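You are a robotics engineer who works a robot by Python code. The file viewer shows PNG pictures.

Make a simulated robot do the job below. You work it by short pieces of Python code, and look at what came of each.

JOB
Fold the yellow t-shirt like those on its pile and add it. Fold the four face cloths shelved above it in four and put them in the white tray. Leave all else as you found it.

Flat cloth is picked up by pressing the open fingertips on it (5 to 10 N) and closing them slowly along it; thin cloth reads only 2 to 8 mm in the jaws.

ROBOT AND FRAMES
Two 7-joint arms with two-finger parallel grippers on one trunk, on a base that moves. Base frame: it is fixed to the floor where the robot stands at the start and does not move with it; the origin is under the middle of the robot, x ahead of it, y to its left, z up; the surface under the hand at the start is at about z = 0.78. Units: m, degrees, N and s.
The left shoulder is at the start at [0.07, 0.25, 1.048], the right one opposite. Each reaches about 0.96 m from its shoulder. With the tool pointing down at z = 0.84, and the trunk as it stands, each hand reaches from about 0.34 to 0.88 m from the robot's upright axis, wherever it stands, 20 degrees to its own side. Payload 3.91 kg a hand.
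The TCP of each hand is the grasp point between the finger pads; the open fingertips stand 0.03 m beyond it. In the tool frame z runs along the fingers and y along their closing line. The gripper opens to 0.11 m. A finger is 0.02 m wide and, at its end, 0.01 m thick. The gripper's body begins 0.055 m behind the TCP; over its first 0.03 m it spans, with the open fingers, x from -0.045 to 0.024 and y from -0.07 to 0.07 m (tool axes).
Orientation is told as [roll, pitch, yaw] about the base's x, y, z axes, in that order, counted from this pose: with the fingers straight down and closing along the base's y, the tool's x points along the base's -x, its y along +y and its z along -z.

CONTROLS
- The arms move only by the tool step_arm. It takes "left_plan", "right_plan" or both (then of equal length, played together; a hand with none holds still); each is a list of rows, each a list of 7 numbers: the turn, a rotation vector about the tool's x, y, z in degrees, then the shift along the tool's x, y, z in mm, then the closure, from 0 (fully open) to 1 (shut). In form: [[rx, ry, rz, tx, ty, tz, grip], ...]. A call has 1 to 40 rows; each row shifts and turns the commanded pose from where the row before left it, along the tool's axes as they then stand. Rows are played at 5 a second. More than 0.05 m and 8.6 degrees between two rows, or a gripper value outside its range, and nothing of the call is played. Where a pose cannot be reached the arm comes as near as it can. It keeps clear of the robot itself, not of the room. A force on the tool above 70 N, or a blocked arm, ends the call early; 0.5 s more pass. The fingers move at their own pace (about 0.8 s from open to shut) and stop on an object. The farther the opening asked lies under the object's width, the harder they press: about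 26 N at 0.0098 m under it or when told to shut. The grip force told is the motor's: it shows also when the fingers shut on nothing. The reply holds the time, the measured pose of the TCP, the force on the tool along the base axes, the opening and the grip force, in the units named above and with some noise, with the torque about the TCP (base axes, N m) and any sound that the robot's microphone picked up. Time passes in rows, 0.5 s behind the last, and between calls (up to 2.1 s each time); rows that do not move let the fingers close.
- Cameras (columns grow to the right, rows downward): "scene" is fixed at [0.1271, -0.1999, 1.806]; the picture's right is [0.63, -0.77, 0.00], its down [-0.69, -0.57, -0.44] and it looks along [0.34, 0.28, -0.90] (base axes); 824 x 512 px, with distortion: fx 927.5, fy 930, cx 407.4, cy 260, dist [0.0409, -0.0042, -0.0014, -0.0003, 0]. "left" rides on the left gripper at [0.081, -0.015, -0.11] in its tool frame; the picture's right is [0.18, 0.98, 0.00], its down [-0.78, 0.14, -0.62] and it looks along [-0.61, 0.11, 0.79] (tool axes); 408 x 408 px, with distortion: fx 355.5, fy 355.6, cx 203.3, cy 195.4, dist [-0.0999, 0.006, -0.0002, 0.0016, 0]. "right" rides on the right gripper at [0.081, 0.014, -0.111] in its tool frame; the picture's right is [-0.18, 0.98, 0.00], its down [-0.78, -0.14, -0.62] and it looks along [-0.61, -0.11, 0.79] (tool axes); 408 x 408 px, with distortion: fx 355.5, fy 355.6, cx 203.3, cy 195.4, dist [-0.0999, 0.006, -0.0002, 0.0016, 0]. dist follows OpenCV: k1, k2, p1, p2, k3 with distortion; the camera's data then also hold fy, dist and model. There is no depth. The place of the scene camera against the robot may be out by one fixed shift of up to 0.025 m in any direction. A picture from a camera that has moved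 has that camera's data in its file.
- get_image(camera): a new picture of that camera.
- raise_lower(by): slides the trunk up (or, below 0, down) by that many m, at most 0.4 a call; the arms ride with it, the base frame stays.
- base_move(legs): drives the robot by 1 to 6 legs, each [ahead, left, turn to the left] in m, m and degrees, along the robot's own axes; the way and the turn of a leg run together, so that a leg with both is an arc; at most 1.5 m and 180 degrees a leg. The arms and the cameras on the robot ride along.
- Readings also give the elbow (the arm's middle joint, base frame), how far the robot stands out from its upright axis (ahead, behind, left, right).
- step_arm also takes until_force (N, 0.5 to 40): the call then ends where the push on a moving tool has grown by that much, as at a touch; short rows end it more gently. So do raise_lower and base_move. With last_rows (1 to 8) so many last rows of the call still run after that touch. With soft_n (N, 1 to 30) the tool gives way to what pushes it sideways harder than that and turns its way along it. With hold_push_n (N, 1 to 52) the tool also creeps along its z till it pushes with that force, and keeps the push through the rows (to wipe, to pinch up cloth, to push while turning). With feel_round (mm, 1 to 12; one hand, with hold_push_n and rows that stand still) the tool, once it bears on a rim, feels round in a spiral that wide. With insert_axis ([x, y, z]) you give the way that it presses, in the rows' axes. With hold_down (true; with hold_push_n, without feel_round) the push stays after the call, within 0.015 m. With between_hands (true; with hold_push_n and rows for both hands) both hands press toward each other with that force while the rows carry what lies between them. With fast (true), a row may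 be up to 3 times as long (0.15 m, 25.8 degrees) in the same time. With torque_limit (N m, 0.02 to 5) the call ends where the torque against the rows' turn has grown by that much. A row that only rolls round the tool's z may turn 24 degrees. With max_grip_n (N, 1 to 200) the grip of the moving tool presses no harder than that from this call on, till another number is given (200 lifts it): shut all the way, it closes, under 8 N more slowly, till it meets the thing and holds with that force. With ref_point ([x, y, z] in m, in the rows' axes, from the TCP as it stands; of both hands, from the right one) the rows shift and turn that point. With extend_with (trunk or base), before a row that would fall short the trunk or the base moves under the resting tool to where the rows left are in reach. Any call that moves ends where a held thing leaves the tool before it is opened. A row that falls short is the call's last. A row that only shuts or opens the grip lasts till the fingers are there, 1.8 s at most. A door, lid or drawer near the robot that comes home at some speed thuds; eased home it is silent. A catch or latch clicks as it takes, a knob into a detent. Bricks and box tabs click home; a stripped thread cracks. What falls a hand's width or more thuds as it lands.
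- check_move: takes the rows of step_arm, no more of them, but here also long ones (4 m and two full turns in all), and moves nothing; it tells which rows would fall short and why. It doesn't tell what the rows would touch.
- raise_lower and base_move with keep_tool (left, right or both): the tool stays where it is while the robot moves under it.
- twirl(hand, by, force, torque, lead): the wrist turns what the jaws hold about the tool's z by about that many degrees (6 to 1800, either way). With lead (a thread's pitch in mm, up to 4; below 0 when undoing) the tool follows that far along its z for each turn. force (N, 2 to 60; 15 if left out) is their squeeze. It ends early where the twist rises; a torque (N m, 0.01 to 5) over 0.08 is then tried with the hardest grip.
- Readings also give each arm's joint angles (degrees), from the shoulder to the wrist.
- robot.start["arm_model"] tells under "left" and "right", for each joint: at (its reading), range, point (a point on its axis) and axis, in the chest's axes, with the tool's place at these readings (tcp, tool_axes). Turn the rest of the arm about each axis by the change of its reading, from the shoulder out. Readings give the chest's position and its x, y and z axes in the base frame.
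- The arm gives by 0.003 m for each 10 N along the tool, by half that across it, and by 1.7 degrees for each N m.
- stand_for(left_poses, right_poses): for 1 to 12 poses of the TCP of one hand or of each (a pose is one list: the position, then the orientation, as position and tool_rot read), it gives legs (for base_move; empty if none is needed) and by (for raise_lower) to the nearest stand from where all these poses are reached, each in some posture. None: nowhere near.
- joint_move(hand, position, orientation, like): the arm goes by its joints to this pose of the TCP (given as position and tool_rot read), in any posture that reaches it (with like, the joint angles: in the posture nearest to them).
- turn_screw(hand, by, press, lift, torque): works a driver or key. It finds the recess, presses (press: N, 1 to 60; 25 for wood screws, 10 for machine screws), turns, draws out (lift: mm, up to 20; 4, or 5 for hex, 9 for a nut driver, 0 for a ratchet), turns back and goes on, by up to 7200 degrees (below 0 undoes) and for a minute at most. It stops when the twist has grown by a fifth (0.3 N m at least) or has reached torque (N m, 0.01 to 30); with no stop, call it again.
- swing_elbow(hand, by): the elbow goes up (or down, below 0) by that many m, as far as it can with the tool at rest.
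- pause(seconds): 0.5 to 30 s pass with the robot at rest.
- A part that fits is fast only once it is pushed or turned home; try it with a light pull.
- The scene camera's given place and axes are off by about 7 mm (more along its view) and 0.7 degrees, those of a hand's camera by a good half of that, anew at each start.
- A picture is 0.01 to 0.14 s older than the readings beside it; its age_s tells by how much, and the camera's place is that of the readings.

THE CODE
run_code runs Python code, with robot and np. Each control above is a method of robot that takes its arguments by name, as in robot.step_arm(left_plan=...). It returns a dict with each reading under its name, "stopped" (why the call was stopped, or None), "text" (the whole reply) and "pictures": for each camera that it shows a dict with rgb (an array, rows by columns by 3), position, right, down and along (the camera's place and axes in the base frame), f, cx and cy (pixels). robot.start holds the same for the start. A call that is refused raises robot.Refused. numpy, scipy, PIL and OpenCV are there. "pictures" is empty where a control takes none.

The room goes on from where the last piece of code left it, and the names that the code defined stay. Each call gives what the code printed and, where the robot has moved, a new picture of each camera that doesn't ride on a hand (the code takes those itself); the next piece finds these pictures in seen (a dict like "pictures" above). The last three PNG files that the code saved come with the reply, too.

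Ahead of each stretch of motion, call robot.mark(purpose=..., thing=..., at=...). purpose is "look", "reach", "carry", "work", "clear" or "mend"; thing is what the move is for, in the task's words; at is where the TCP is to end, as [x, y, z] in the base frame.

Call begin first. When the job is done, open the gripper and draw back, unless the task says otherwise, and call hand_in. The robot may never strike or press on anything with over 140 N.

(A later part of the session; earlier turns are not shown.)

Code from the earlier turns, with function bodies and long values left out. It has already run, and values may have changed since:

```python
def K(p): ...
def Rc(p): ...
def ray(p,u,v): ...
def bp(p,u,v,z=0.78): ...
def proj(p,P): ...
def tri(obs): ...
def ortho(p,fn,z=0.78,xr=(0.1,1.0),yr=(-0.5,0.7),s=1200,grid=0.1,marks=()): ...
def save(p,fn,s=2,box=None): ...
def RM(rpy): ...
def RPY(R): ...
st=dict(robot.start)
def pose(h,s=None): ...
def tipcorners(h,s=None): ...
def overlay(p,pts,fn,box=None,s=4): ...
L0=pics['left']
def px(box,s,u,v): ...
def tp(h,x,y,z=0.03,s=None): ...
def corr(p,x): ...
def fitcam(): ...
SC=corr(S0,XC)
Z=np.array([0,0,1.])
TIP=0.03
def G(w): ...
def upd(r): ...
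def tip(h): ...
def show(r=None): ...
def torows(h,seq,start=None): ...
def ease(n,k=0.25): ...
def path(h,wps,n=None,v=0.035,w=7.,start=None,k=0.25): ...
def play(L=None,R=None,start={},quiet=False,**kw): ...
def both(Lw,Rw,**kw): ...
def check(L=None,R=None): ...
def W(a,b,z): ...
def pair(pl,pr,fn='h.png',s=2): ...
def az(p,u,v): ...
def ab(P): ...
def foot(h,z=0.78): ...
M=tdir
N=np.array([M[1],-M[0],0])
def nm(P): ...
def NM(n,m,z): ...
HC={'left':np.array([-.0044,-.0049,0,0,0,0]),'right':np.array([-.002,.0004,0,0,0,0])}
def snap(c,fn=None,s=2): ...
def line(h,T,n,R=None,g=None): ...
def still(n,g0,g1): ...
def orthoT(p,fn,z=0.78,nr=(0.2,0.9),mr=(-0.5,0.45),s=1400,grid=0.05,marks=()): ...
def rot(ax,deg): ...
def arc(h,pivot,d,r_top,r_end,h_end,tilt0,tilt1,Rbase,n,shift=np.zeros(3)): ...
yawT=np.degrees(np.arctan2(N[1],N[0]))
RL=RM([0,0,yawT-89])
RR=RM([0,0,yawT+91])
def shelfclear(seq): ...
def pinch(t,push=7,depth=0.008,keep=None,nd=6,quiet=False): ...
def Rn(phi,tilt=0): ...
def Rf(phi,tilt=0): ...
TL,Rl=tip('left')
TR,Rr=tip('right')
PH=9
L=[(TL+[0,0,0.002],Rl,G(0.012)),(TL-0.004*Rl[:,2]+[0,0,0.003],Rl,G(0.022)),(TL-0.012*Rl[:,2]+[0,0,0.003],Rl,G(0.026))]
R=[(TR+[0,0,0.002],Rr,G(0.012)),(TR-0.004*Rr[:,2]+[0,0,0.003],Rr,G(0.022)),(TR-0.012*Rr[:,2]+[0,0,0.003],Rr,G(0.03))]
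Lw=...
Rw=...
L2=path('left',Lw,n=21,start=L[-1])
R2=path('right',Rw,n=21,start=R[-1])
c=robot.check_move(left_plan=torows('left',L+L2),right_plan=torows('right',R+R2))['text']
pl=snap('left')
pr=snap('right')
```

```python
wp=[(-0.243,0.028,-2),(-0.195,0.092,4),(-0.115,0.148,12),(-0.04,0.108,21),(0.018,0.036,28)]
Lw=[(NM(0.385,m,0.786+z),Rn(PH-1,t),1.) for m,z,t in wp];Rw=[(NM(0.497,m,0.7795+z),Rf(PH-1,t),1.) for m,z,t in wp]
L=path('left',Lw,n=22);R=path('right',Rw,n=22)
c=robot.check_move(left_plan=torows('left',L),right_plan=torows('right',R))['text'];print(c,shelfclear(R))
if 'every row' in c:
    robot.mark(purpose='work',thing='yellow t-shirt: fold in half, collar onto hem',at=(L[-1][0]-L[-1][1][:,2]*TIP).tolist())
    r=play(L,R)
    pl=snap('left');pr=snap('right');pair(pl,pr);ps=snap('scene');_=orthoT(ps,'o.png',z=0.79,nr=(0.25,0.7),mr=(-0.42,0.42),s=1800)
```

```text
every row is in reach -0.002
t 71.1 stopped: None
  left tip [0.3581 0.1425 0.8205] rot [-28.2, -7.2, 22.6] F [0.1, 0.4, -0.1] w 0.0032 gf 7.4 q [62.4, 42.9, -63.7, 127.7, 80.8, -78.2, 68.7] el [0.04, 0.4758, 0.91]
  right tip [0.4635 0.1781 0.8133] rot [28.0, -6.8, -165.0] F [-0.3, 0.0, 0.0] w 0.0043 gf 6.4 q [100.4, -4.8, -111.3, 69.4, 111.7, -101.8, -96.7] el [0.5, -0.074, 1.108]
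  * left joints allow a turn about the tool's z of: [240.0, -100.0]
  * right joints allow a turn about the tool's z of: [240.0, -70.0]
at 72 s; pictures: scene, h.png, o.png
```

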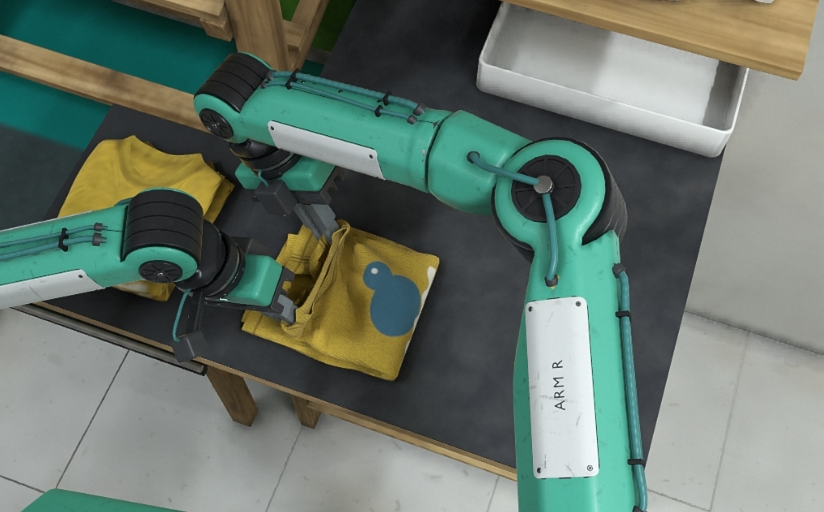

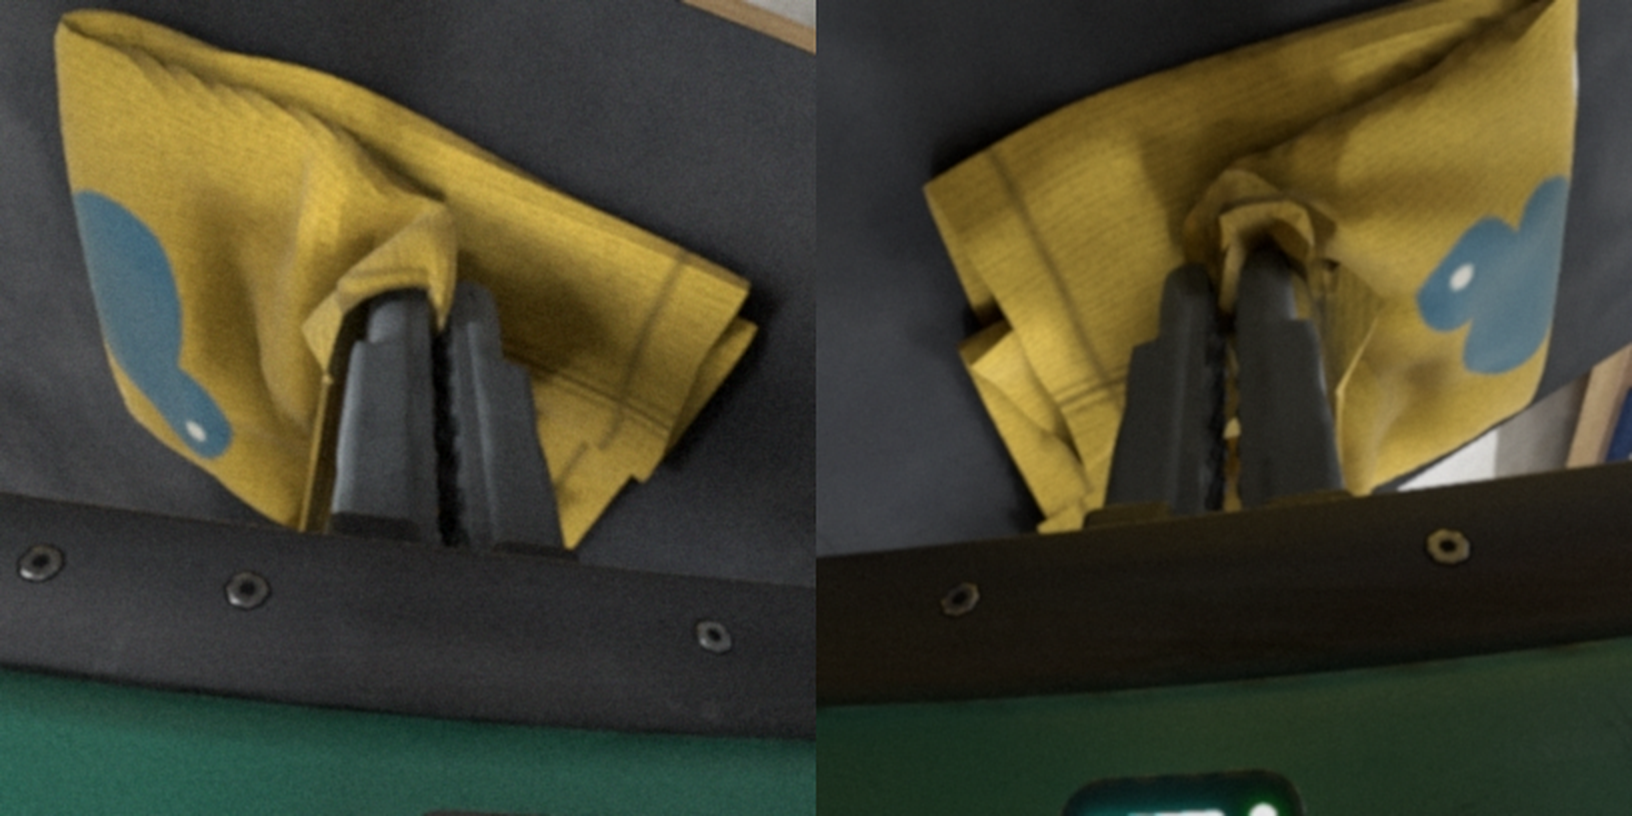

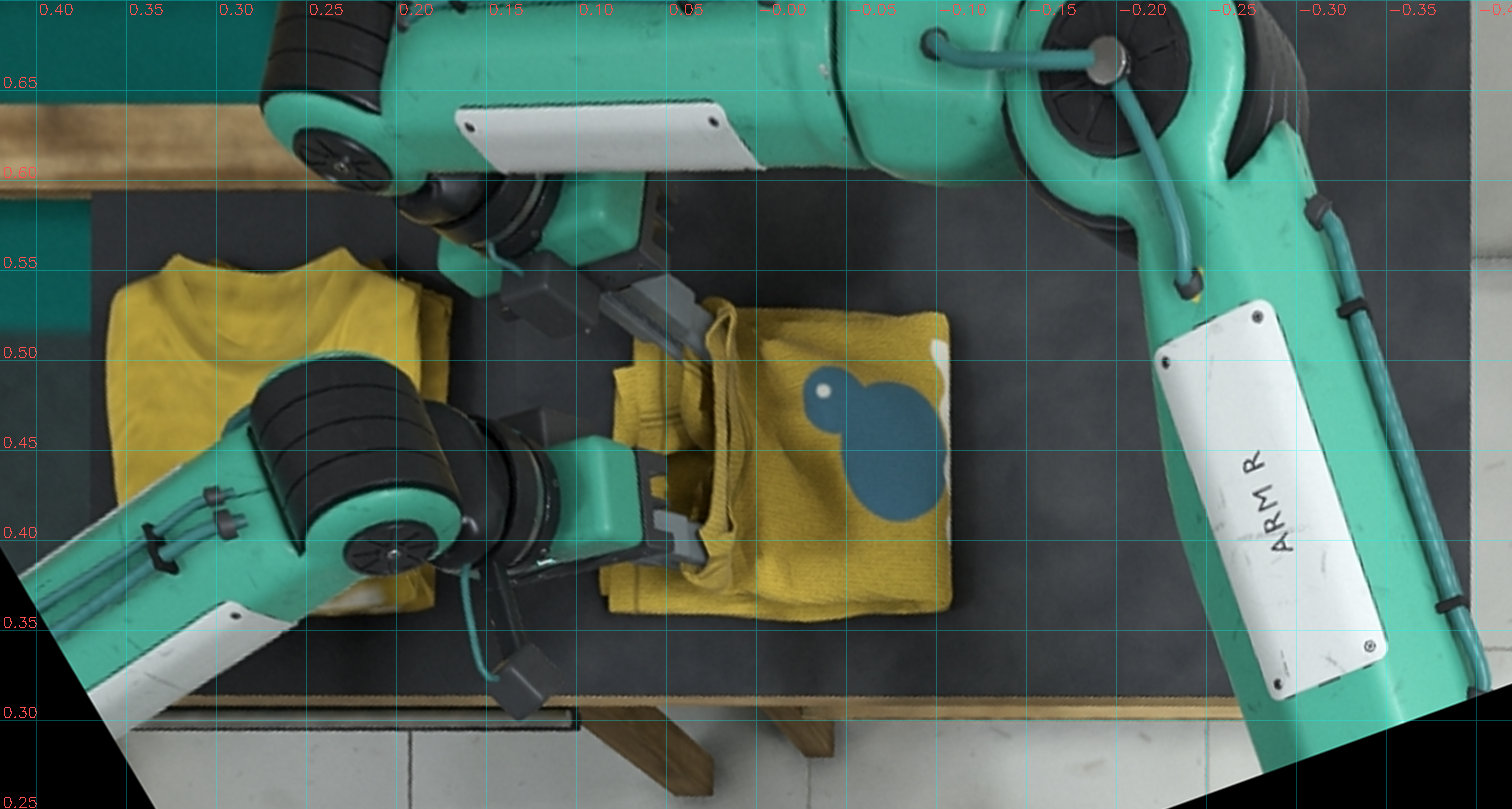

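```python
TL,Rl=tip('left');TR,Rr=tip('right')
robot.mark(purpose='clear',thing='yellow t-shirt: shoulders',at=(TL-0.07*Rl[:,2]).tolist())
def rel(T,R): return [(T+0.004*M,R,G(0.013)),(T+0.010*M-0.003*R[:,2],R,G(0.02)),(T+0.016*M-0.010*R[:,2],R,G(0.022))]
L=rel(TL,Rl);R=rel(TR,Rr)
Lw=[(NM(0.385,0.055,0.85),Rn(PH-1,20),G(0.024)),(NM(0.385,0.0,0.875),Rn(PH-1,8),G(0.036)),(NM(.382,-.096,.835),Rn(PH-2,-6),None)]
Rw=[(NM(0.497,0.055,0.845),Rf(PH-1,20),G(0.024)),(NM(0.497,0.0,0.87),Rf(PH-1,8),G(0.036)),(NM(.502,-.096,.83),Rf(PH-2,-6),None)]
L2=path('left',Lw,n=12,start=L[-1]);R2=path('right',Rw,n=12,start=R[-1])
c=robot.check_move(left_plan=torows('left',L+L2),right_plan=torows('right',R+R2))['text'];print(c,shelfclear(R2))
if 'every row' in c:
    robot.mark(purpose='reach',thing='folded yellow t-shirt: corners of the fold',at=NM(.382,-.096,.82).tolist())
    r=play(L+L2,R+R2)
    pl=snap('left');pr=snap('right');ps=snap('scene');_=orthoT(ps,'o.png',z=0.79,nr=(0.25,0.7),mr=(-0.42,0.42),s=1800)
    overlay(pl,foot('left',0.79),'a.png',None,2);overlay(pr,foot('right',0.784),'b.png',None,2)
```

```text
every row is in reach 0.033
t 75.6 stopped: None
  left tip [0.3928 0.0331 0.8344] rot [6.3, -7.1, 18.2] F [-0.1, 0.2, 0.2] w 0.0362 gf 0.1 q [90.2, 9.0, -88.7, 114.6, 83.8, -97.8, 93.2] el [0.2561, 0.3518, 1.0461]
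  right tip [0.507  0.0714 0.8308] rot [-6.1, -7.1, -160.3] F [0.1, 0.3, 0.1] w 0.0362 gf 0.0 q [100.9, 31.3, -102.9, 103.1, 105.4, -76.1, -100.4] el [0.5841, -0.3069, 1.106]
  * left joints allow a turn about the tool's z of: [260.0, -80.0]
  * right joints allow a turn about the tool's z of: [300.0, -70.0]
at 76 s; pictures: scene, o.png, a.png, b.png
```

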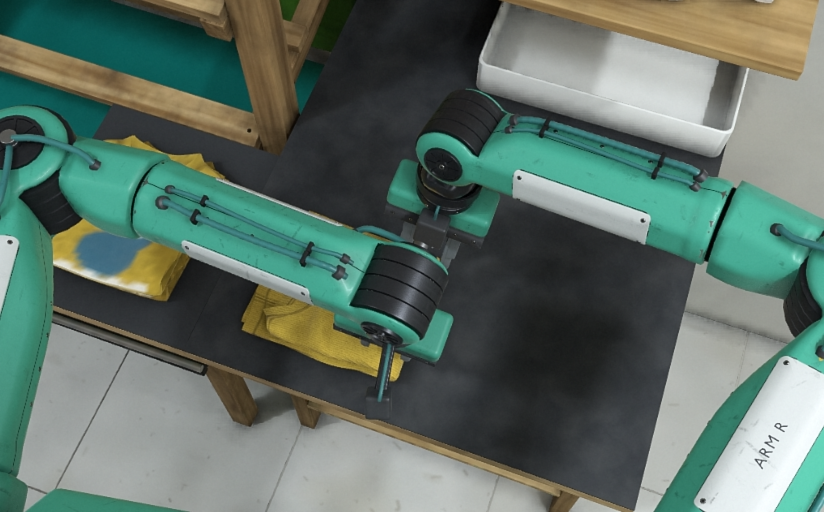

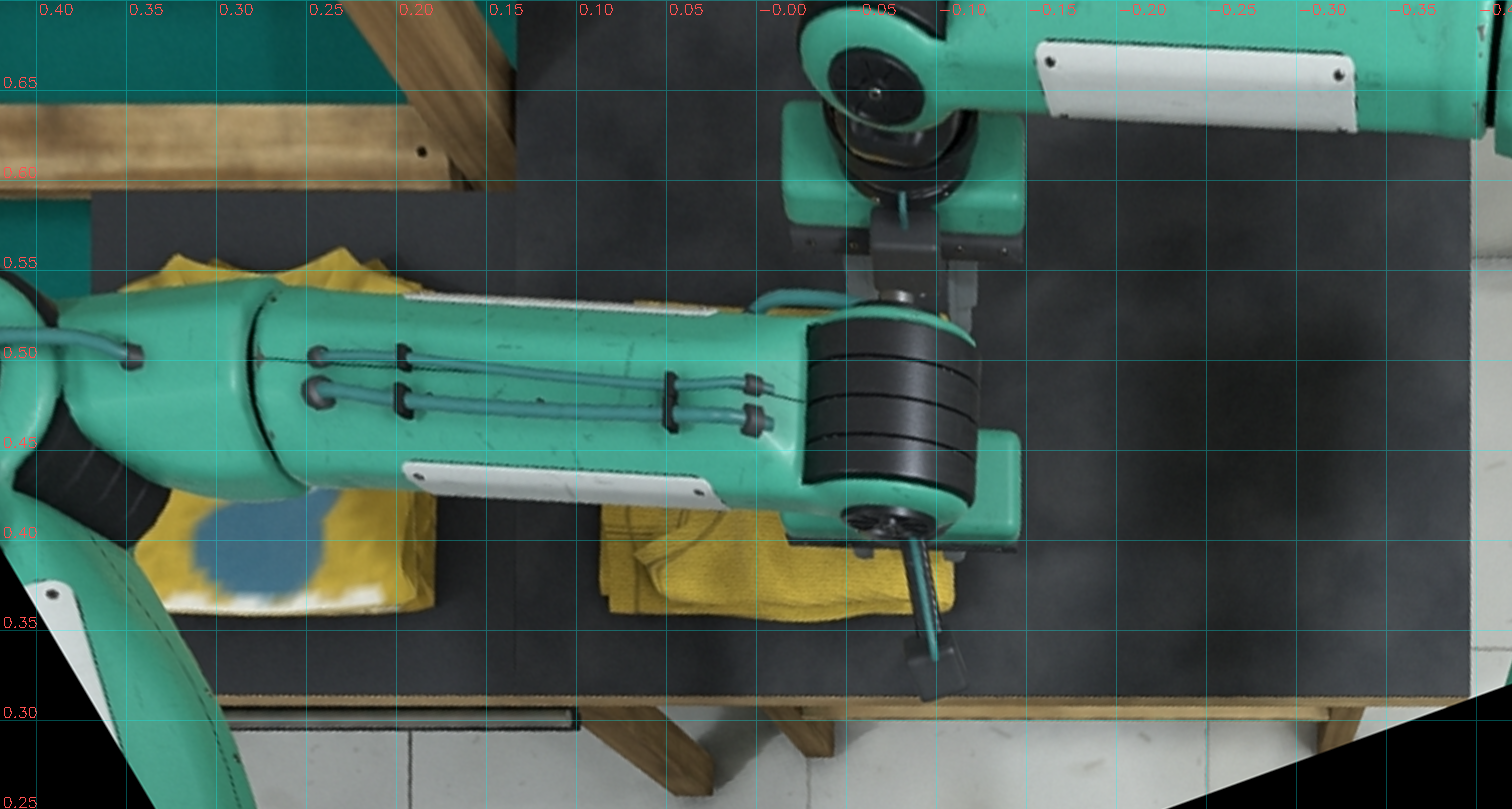

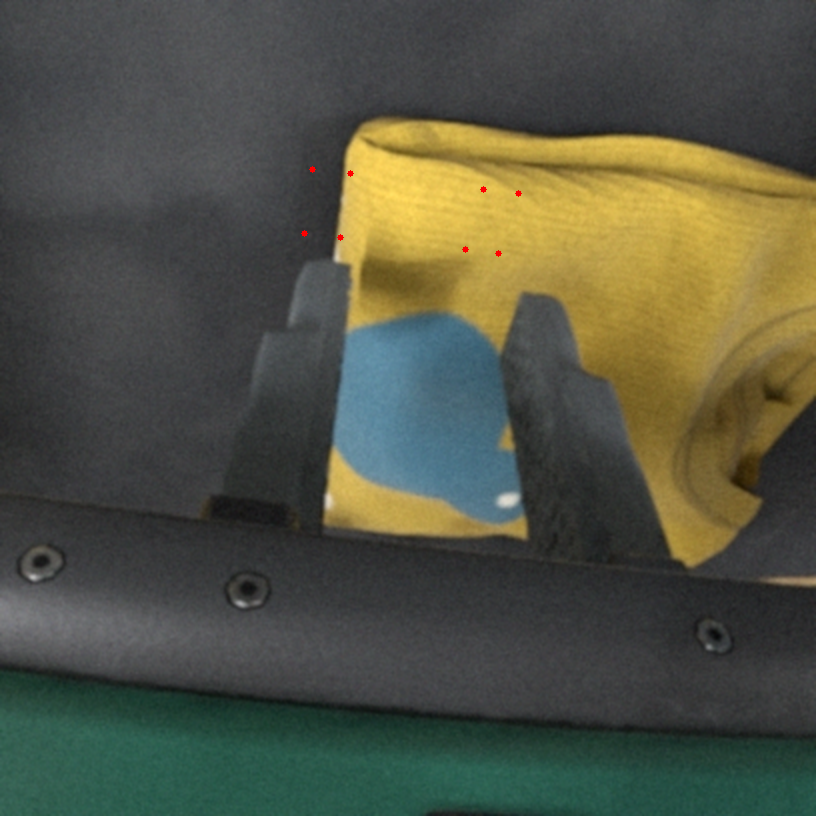

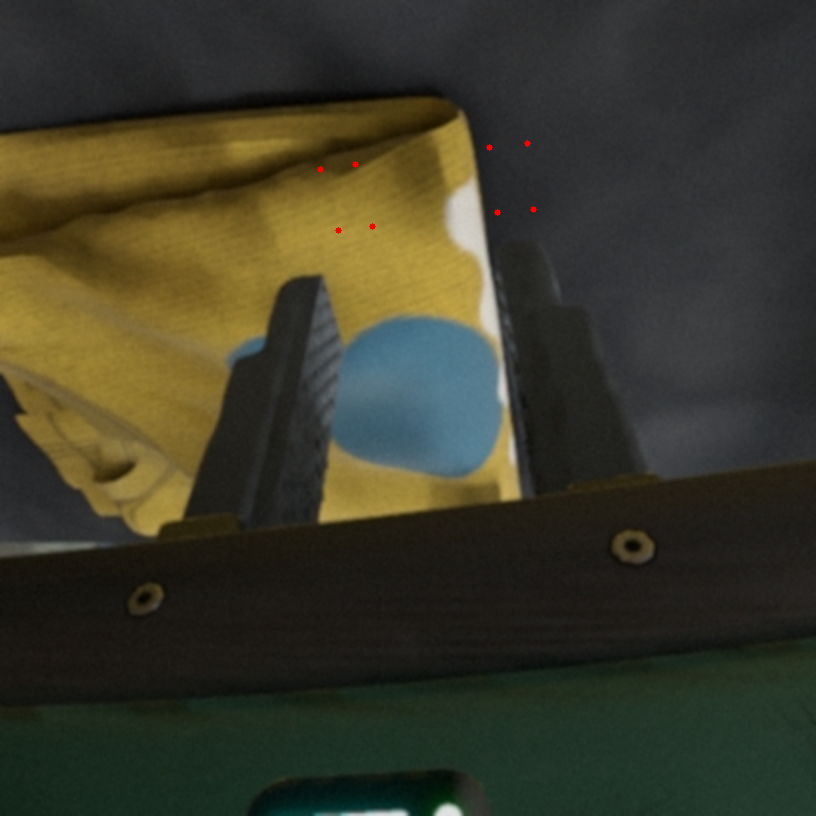

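```python
r=pinch({'left':(NM(0.385,-0.099,0.788),Rn(PH-2,-6)),'right':(NM(0.497,-0.096,0.782),Rf(PH-2,-6))},keep={'left':M*0.9,'right':M*0.9},nd=8)
pl=snap('left');pr=snap('right');pair(pl,pr);print(nm(tip('left')[0]),nm(tip('right')[0]))
```

```text
touch {'left': [0.384, -0.099, 0.791], 'right': [0.497, -0.096, 0.784]} stopped in row 8 (left hand): the force on the tool changed by as much as was asked; the commanded pose now lies on the row's line, as far along as the tool got
t 80.6 stopped: None
  left tip [0.3925 0.0425 0.7916] rot [5.6, -6.9, 17.8] F [1.9, -2.7, 6.7] w 0.0075 gf 13.8 q [86.4, 10.9, -92.1, 115.0, 78.6, -94.7, 91.6] el [0.2471, 0.3631, 1.0189]
  right tip [0.4957 0.0821 0.7834] rot [-5.8, -7.1, -160.5] F [-1.0, -2.9, 5.4] w 0.0075 gf 8.8 q [96.8, 28.8, -104.9, 102.3, 101.3, -72.7, -98.3] el [0.5859, -0.2872, 1.0821]
  * left joints allow a turn about the tool's z of: [260.0, -80.0]
  * right joints allow a turn about the tool's z of: [290.0, -70.0]
[ 0.385 -0.086  0.792] [ 0.496 -0.082  0.783]
at 81 s; pictures: scene, h.png
```

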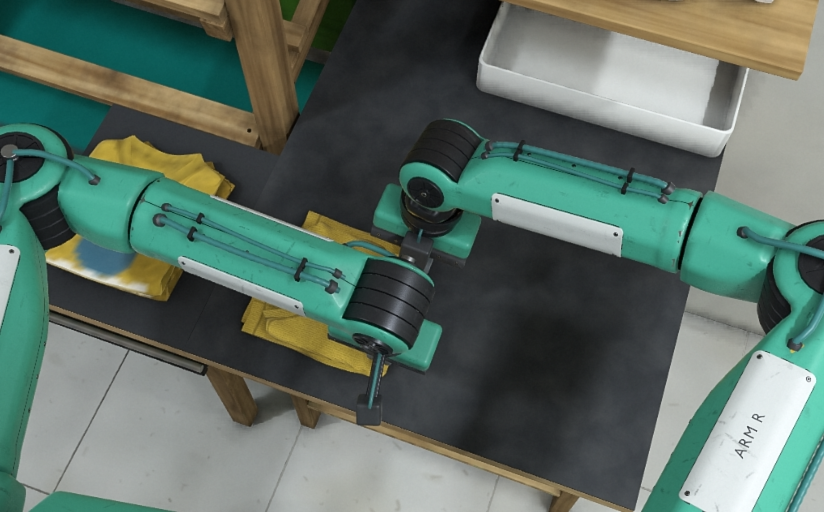

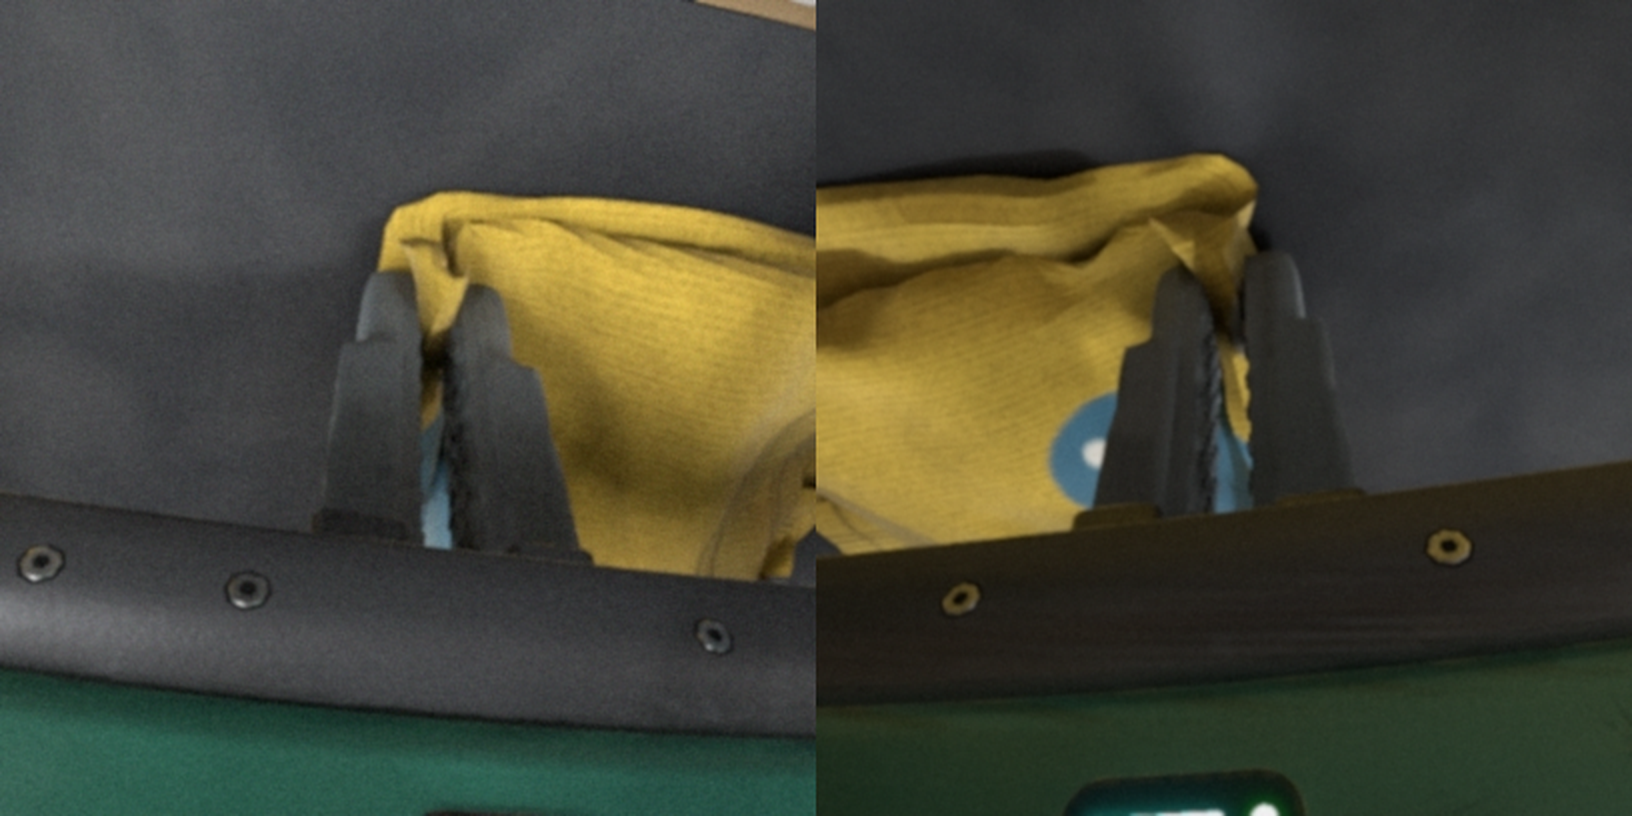

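```python
L0c=corr(L0,HC['left'])
for a,b in [((447,357),(745,238)),((402,307),(802,260)),((469,372),(699,221))]:
    X,e=tri([(SC,a[0]/2-.25,a[1]/2-.25),(L0c,b[0]/2-.25,b[1]/2-.25)]);print(nm(X),np.round(e,4))
def duo(n,m,z,psi,tau,half=0.057,phi=7):
    Q=rot(Z,psi);c=NM(n,m,z)
    return (c-half*(Q@N)+0.004*Z,Q@Rn(phi,-tau),1.),(c+half*(Q@N)-0.004*Z,Q@Rf(phi,-tau),1.)
up=[(0.44,-0.065,0.83,0,9),(0.435,0.015,0.925,-5,20),(0.43,0.07,1.01,-30,30),(0.48,0.19,1.03,-75,35),(0.535,0.26,1.025,-90,35)]
dn=[(0.535,0.26,0.99,-90,35),(0.42,0.26,0.88,-90,35),(0.372,0.26,0.835,-90,35)]
check([duo(*w)[0] for w in up+dn],[duo(*w)[1] for w in up+dn])
print(shelfclear([duo(*w)[1] for w in up]))
```

```text
[0.506 0.158 0.857] [0.0006 0.0006]
[0.639 0.291 0.648] [0.0051 0.0051]
[0.523 0.16  0.812] [0.0003 0.0003]
every row is in reach
0.018
at 83 s; pictures: scene
```

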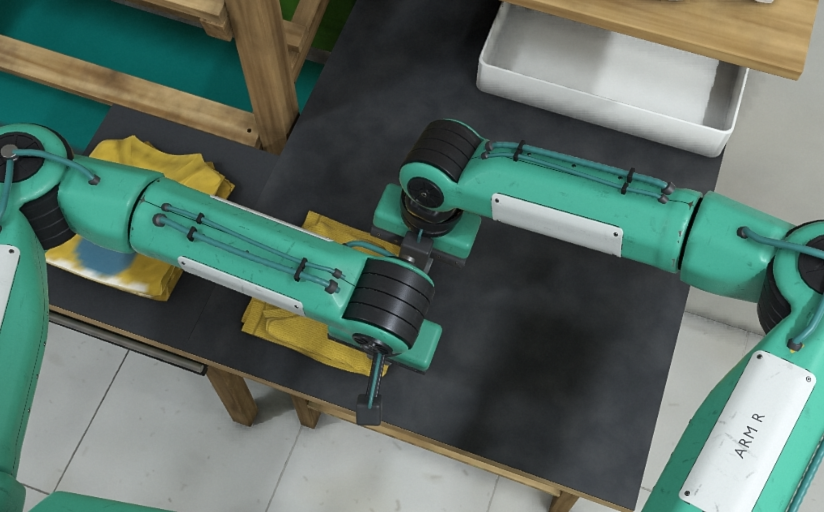

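```python
def duopath(ws,n):
    return path('left',[duo(*w)[0] for w in ws],n=n),path('right',[duo(*w)[1] for w in ws],n=n)
robot.mark(purpose='carry',thing='folded yellow t-shirt to its pile',at=NM(0.372,0.317,0.86).tolist())
L,R=duopath([(0.44,-0.068,0.83,0,9),(0.435,0.0,0.925,-5,20),(0.43,0.045,0.99,-20,27)],13)
print(shelfclear(R));r=play(L,R)
pl=snap('left');pr=snap('right');pair(pl,pr);ps=snap('scene','s.png')
```

```text
0.011
t 86.0 stopped: None
  left tip [0.3346 0.1841 0.9923] rot [27.4, -6.2, -4.4] F [0.4, 0.0, -0.1] w 0.0071 gf 13.2 q [123.3, 25.3, -97.8, 124.4, 100.0, -100.4, 61.0] el [0.1249, 0.403, 1.2459]
  right tip [0.4489 0.181  0.9836] rot [-27.7, -6.1, -178.1] F [-0.6, 0.5, -0.1] w 0.007 gf 7.9 q [109.0, 26.4, -92.5, 104.7, 104.9, -63.2, -71.2] el [0.5691, -0.2789, 1.1639]
  * left joints allow a turn about the tool's z of: [230.0, -110.0]
  * right joints allow a turn about the tool's z of: [280.0, -100.0]
at 87 s; pictures: scene, h.png, s.png
```

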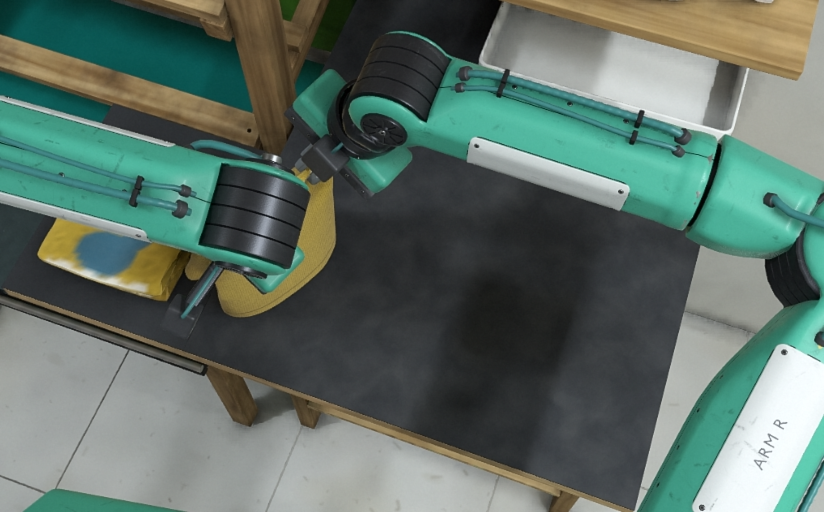

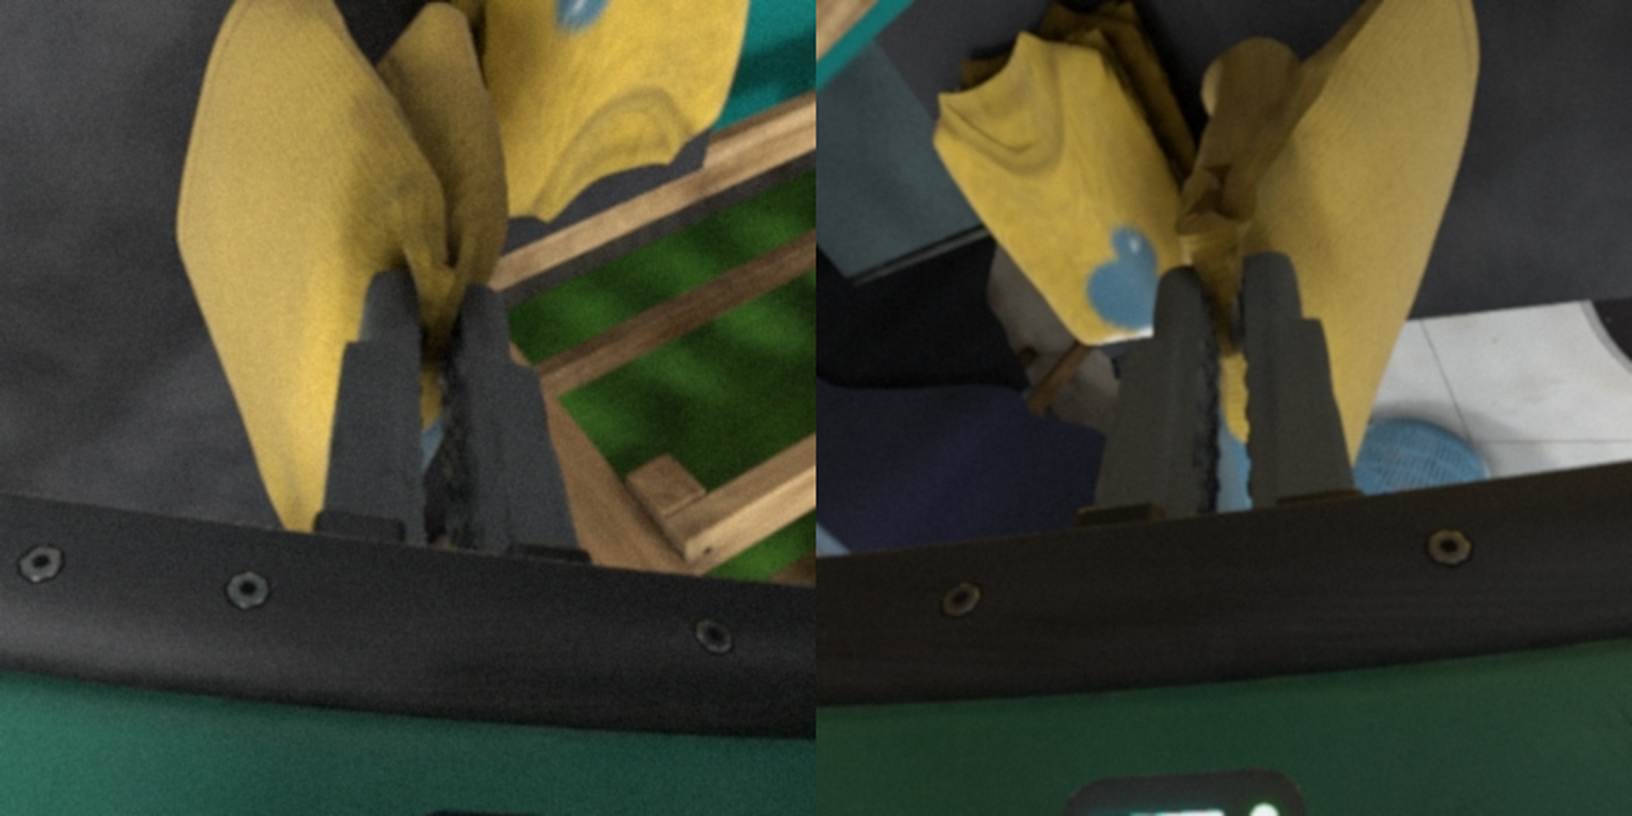

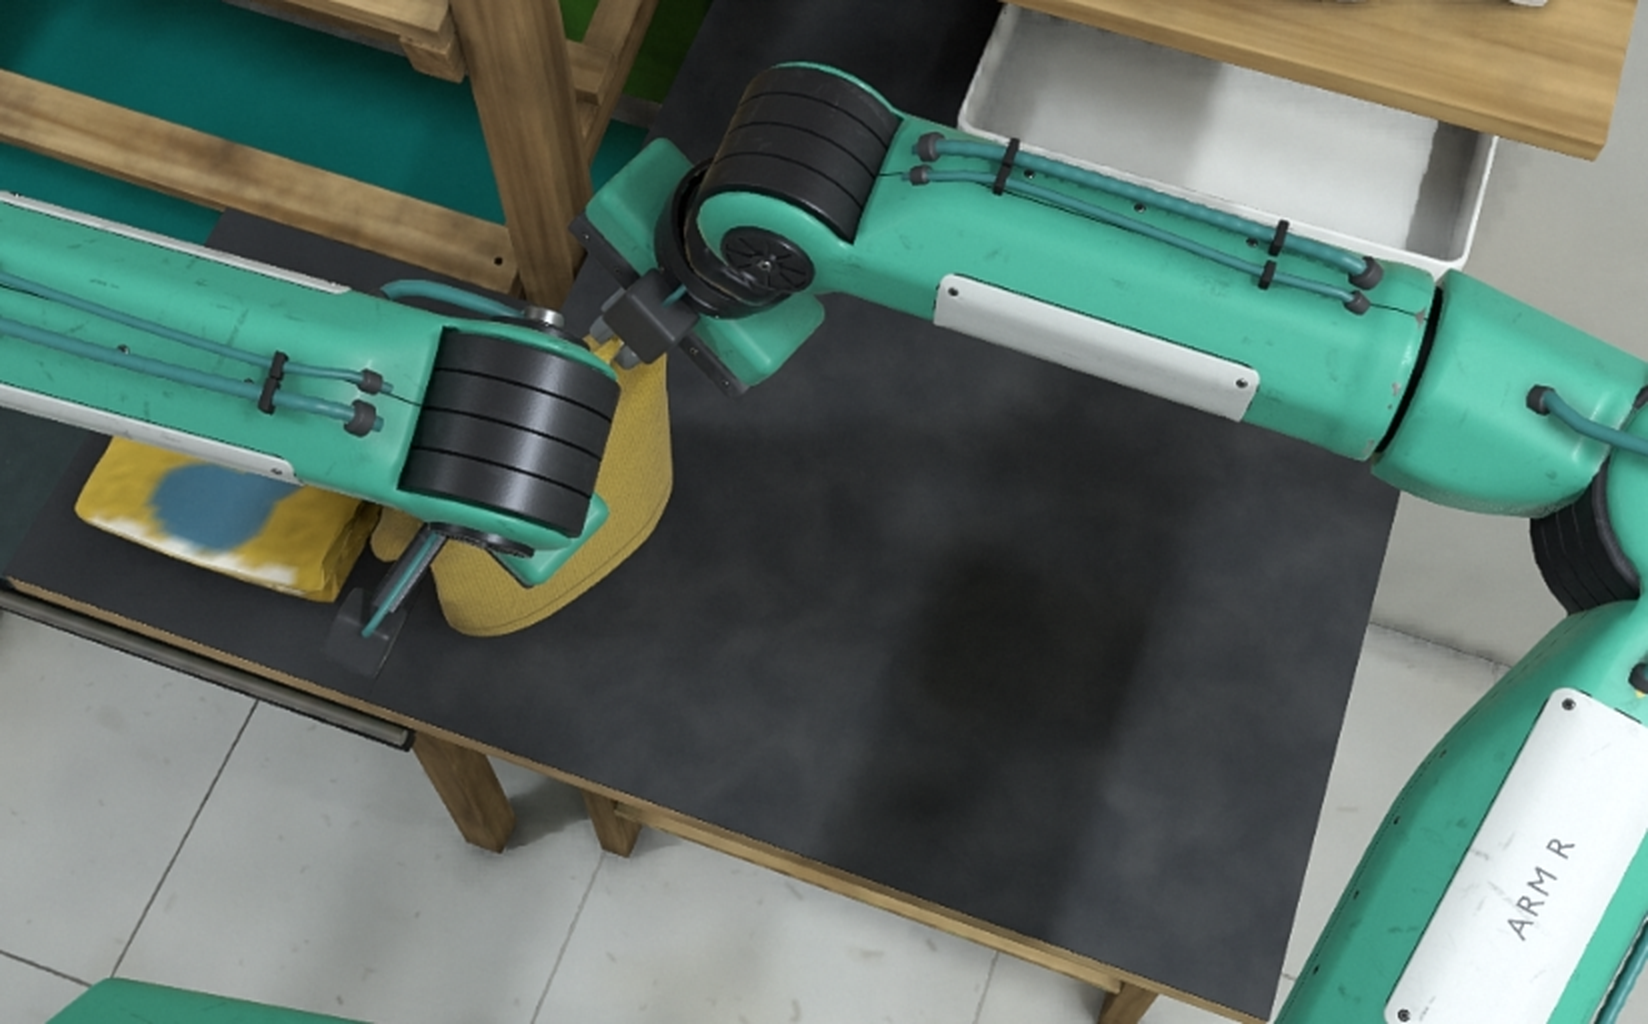

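```python
def h2(u,v): return (u/2-.25,v/2-.25)
def hr(u,v): return ((u-816)/2-.25,v/2-.25)
for nme,obs in [('neck R',[(SC,*h2(402,307)),(pl,*h2(548,222)),(pr,*hr(1026,31))]),('neck L',[(SC,*h2(267,270)),(pl,*h2(668,163)),(pr,*hr(940,93))]),('near L',[(SC,*h2(76,508)),(pr,*hr(1080,342))]),('eye',[(SC,*h2(286,472)),(pr,*hr(1136,245))])]:
    X,e=tri(obs);print(nme,nm(X),np.round(e,4))
for z in(0.80,0.82):
    print(z,'scene hem',[nm(bp(ps,*h2(*uv),z))[:2].tolist() for uv in[(436,570),(450,620),(490,636),(550,620),(610,575),(655,530),(672,480)]])
    print(z,'left',[nm(bp(pl,*h2(*uv),z))[:2].tolist() for uv in[(178,230),(200,100),(235,0),(335,0),(440,5)]])
    print(z,'right',[nm(bp(pr,*hr(*uv),z))[:2].tolist() for uv in[(1478,60),(1470,0),(1380,0),(1260,40),(1203,90)]])
print(nm(tip('left')[0]),nm(tip('right')[0]))
save(ps,'a.png',6,(160,150,360,330));save(pl,'b.png',4,(60,0,330,290));save(pr,'c.png',4,(130,0,400,290))
```

```text
neck R [0.554 0.22  0.808] [0.0006 0.0014 0.0017]
neck L [0.551 0.313 0.805] [0.0004 0.0011 0.0011]
near L [0.361 0.339 0.811] [0.0007 0.0007]
eye [0.423 0.234 0.81 ] [0.0008 0.0008]
0.8 scene hem [[0.399, 0.127], [0.373, 0.106], [0.372, 0.08], [0.393, 0.051], [0.431, 0.03], [0.467, 0.016], [0.502, 0.019]]
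0.8 left [[0.465, 0.017], [0.408, 0.05], [0.374, 0.078], [0.388, 0.119], [0.406, 0.167]]
0.8 right [[0.459, 0.016], [0.483, 0.012], [0.495, 0.045], [0.499, 0.102], [0.489, 0.143]]
0.82 scene hem [[0.392, 0.12], [0.366, 0.099], [0.365, 0.074], [0.386, 0.046], [0.423, 0.024], [0.459, 0.011], [0.492, 0.013]]
0.82 left [[0.45, 0.018], [0.398, 0.049], [0.366, 0.074], [0.379, 0.113], [0.396, 0.158]]
0.82 right [[0.466, 0.01], [0.487, 0.006], [0.499, 0.037], [0.503, 0.09], [0.493, 0.128]]
[0.376 0.066 0.992] [0.483 0.027 0.984]
at 87 s; pictures: a.png, b.png, c.png
```

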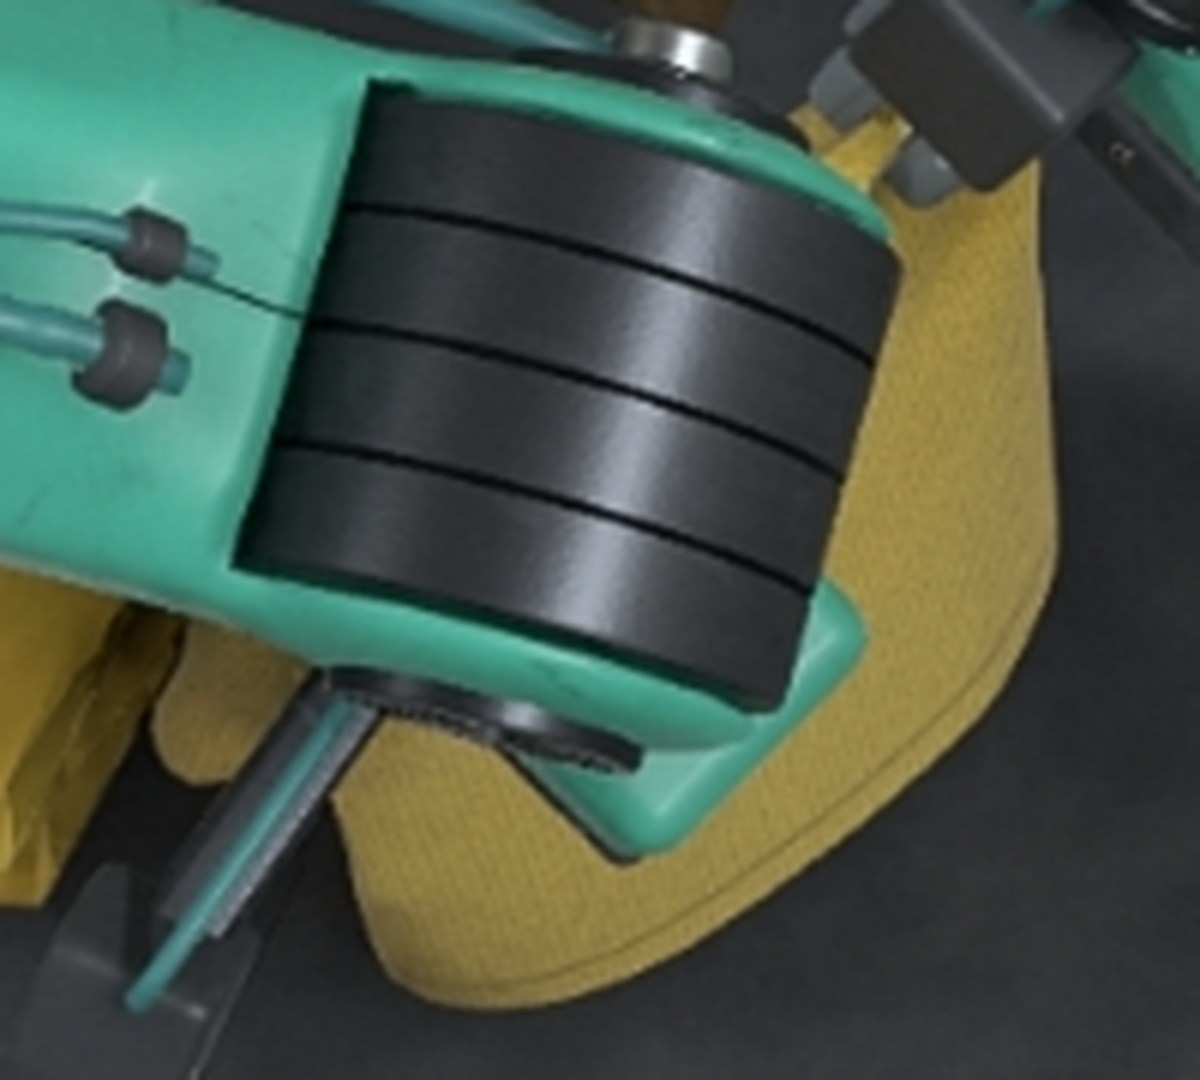

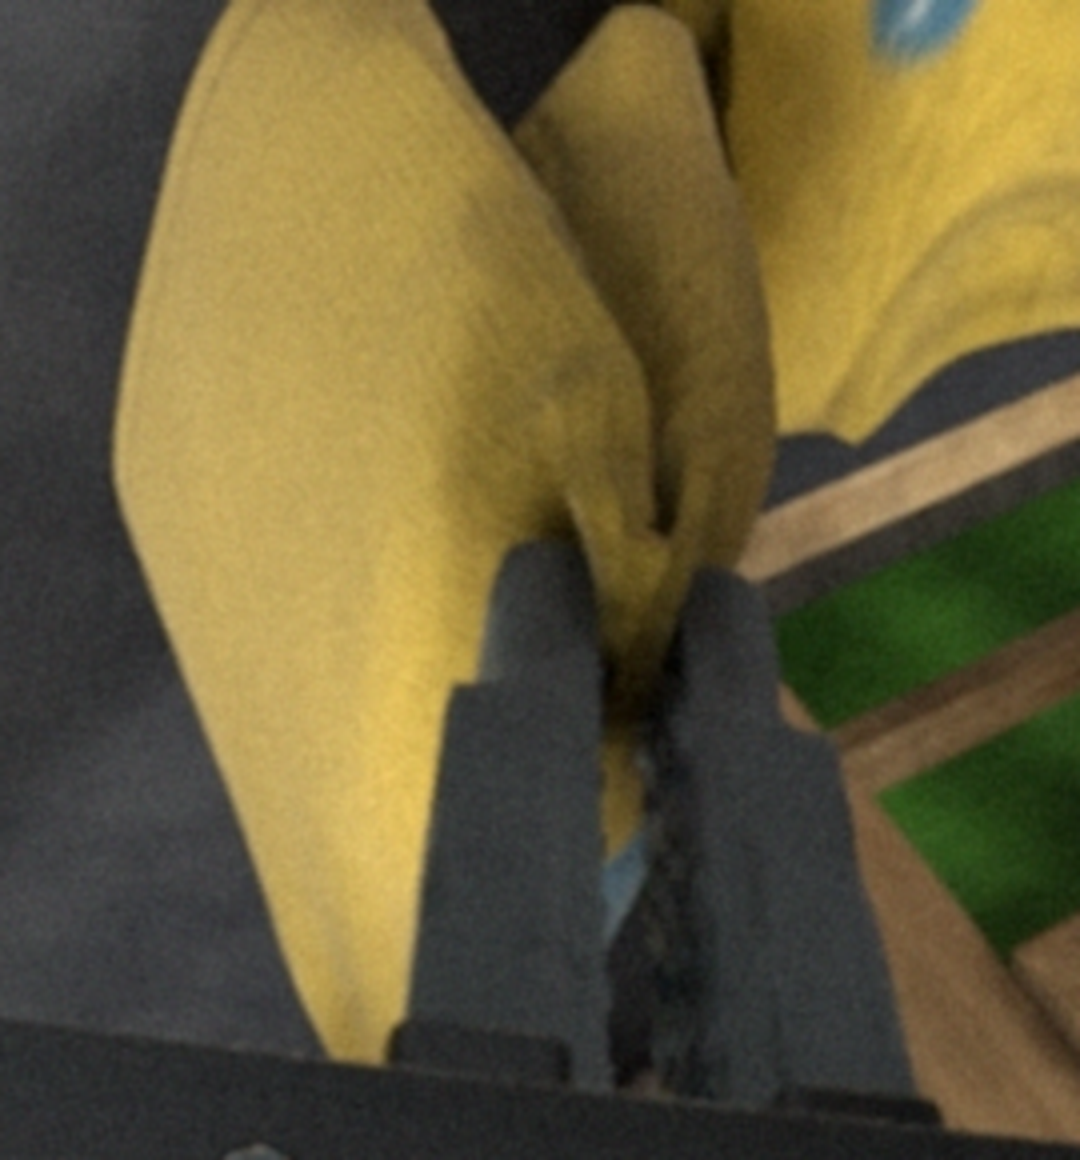

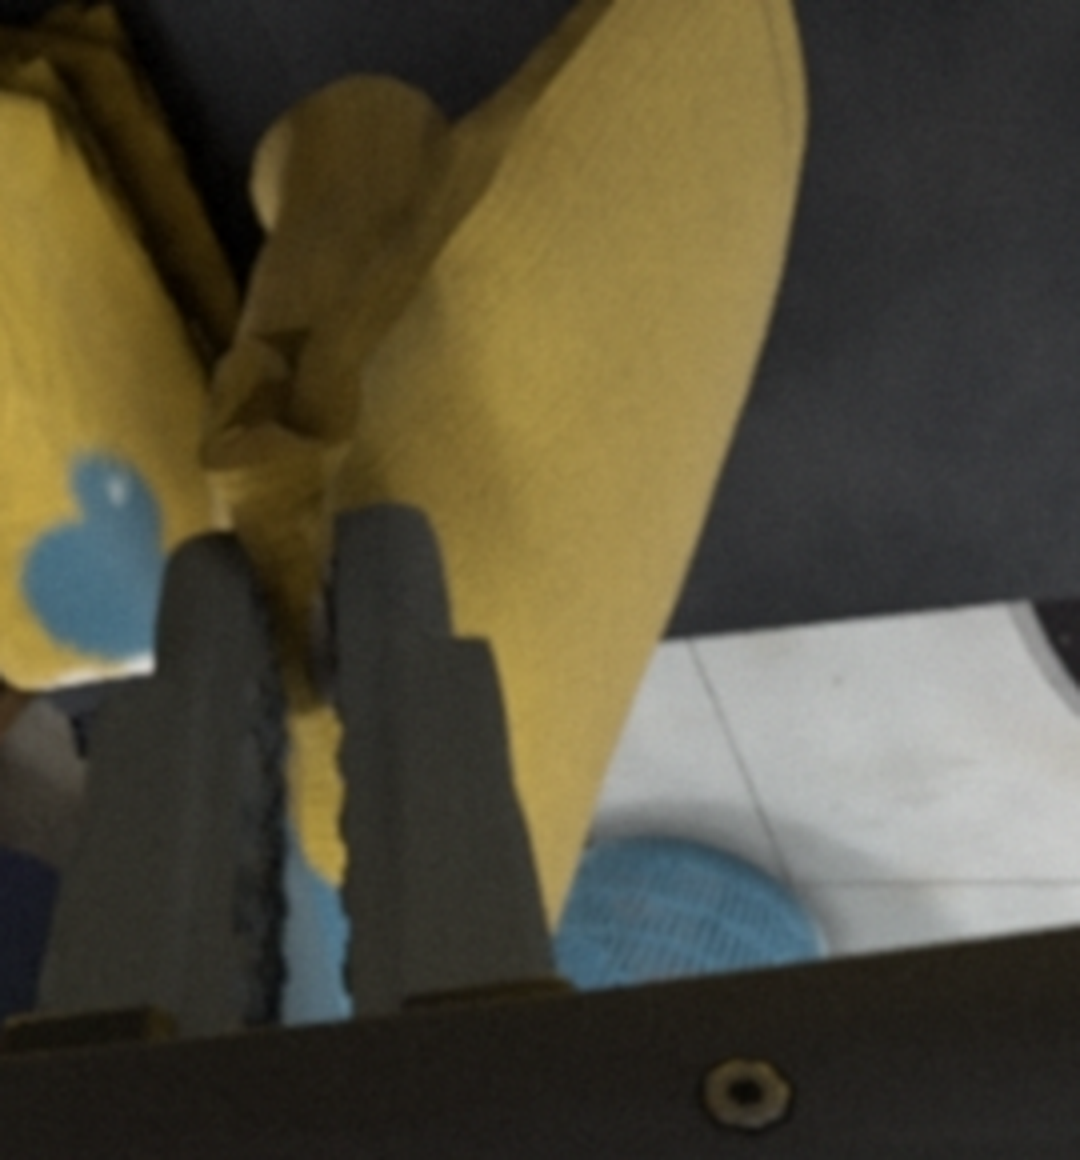

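```python
L,R=duopath([(0.435,0.085,1.025,-42,31),(0.48,0.20,1.03,-78,35),(0.548,0.263,1.018,-90,35)],17)
print(shelfclear(R));r=play(L,R)
pl=snap('left');pr=snap('right');pair(pl,pr);ps=snap('scene');save(ps,'s.png',3,(0,0,500,400))
```

```text
0.015
t 92.3 stopped: None
  left tip [0.415  0.4806 1.0213] rot [35.2, -5.9, -74.8] F [-0.2, -0.9, -0.1] w 0.007 gf 12.7 q [112.2, 61.7, -94.9, 101.5, 92.4, -68.1, -61.6] el [-0.0731, 0.507, 1.121]
  right tip [0.4504 0.3732 1.0135] rot [-35.4, -5.6, 113.0] F [-0.2, 1.3, 0.2] w 0.0066 gf 6.6 q [120.4, -12.6, -105.1, 69.7, 89.7, -74.7, 2.4] el [0.4241, -0.056, 1.2349]
  * left joints allow a turn about the tool's z of: [110.0, -230.0]
  * right joints allow a turn about the tool's z of: [170.0, -170.0]
at 93 s; pictures: scene, h.png, s.png
```

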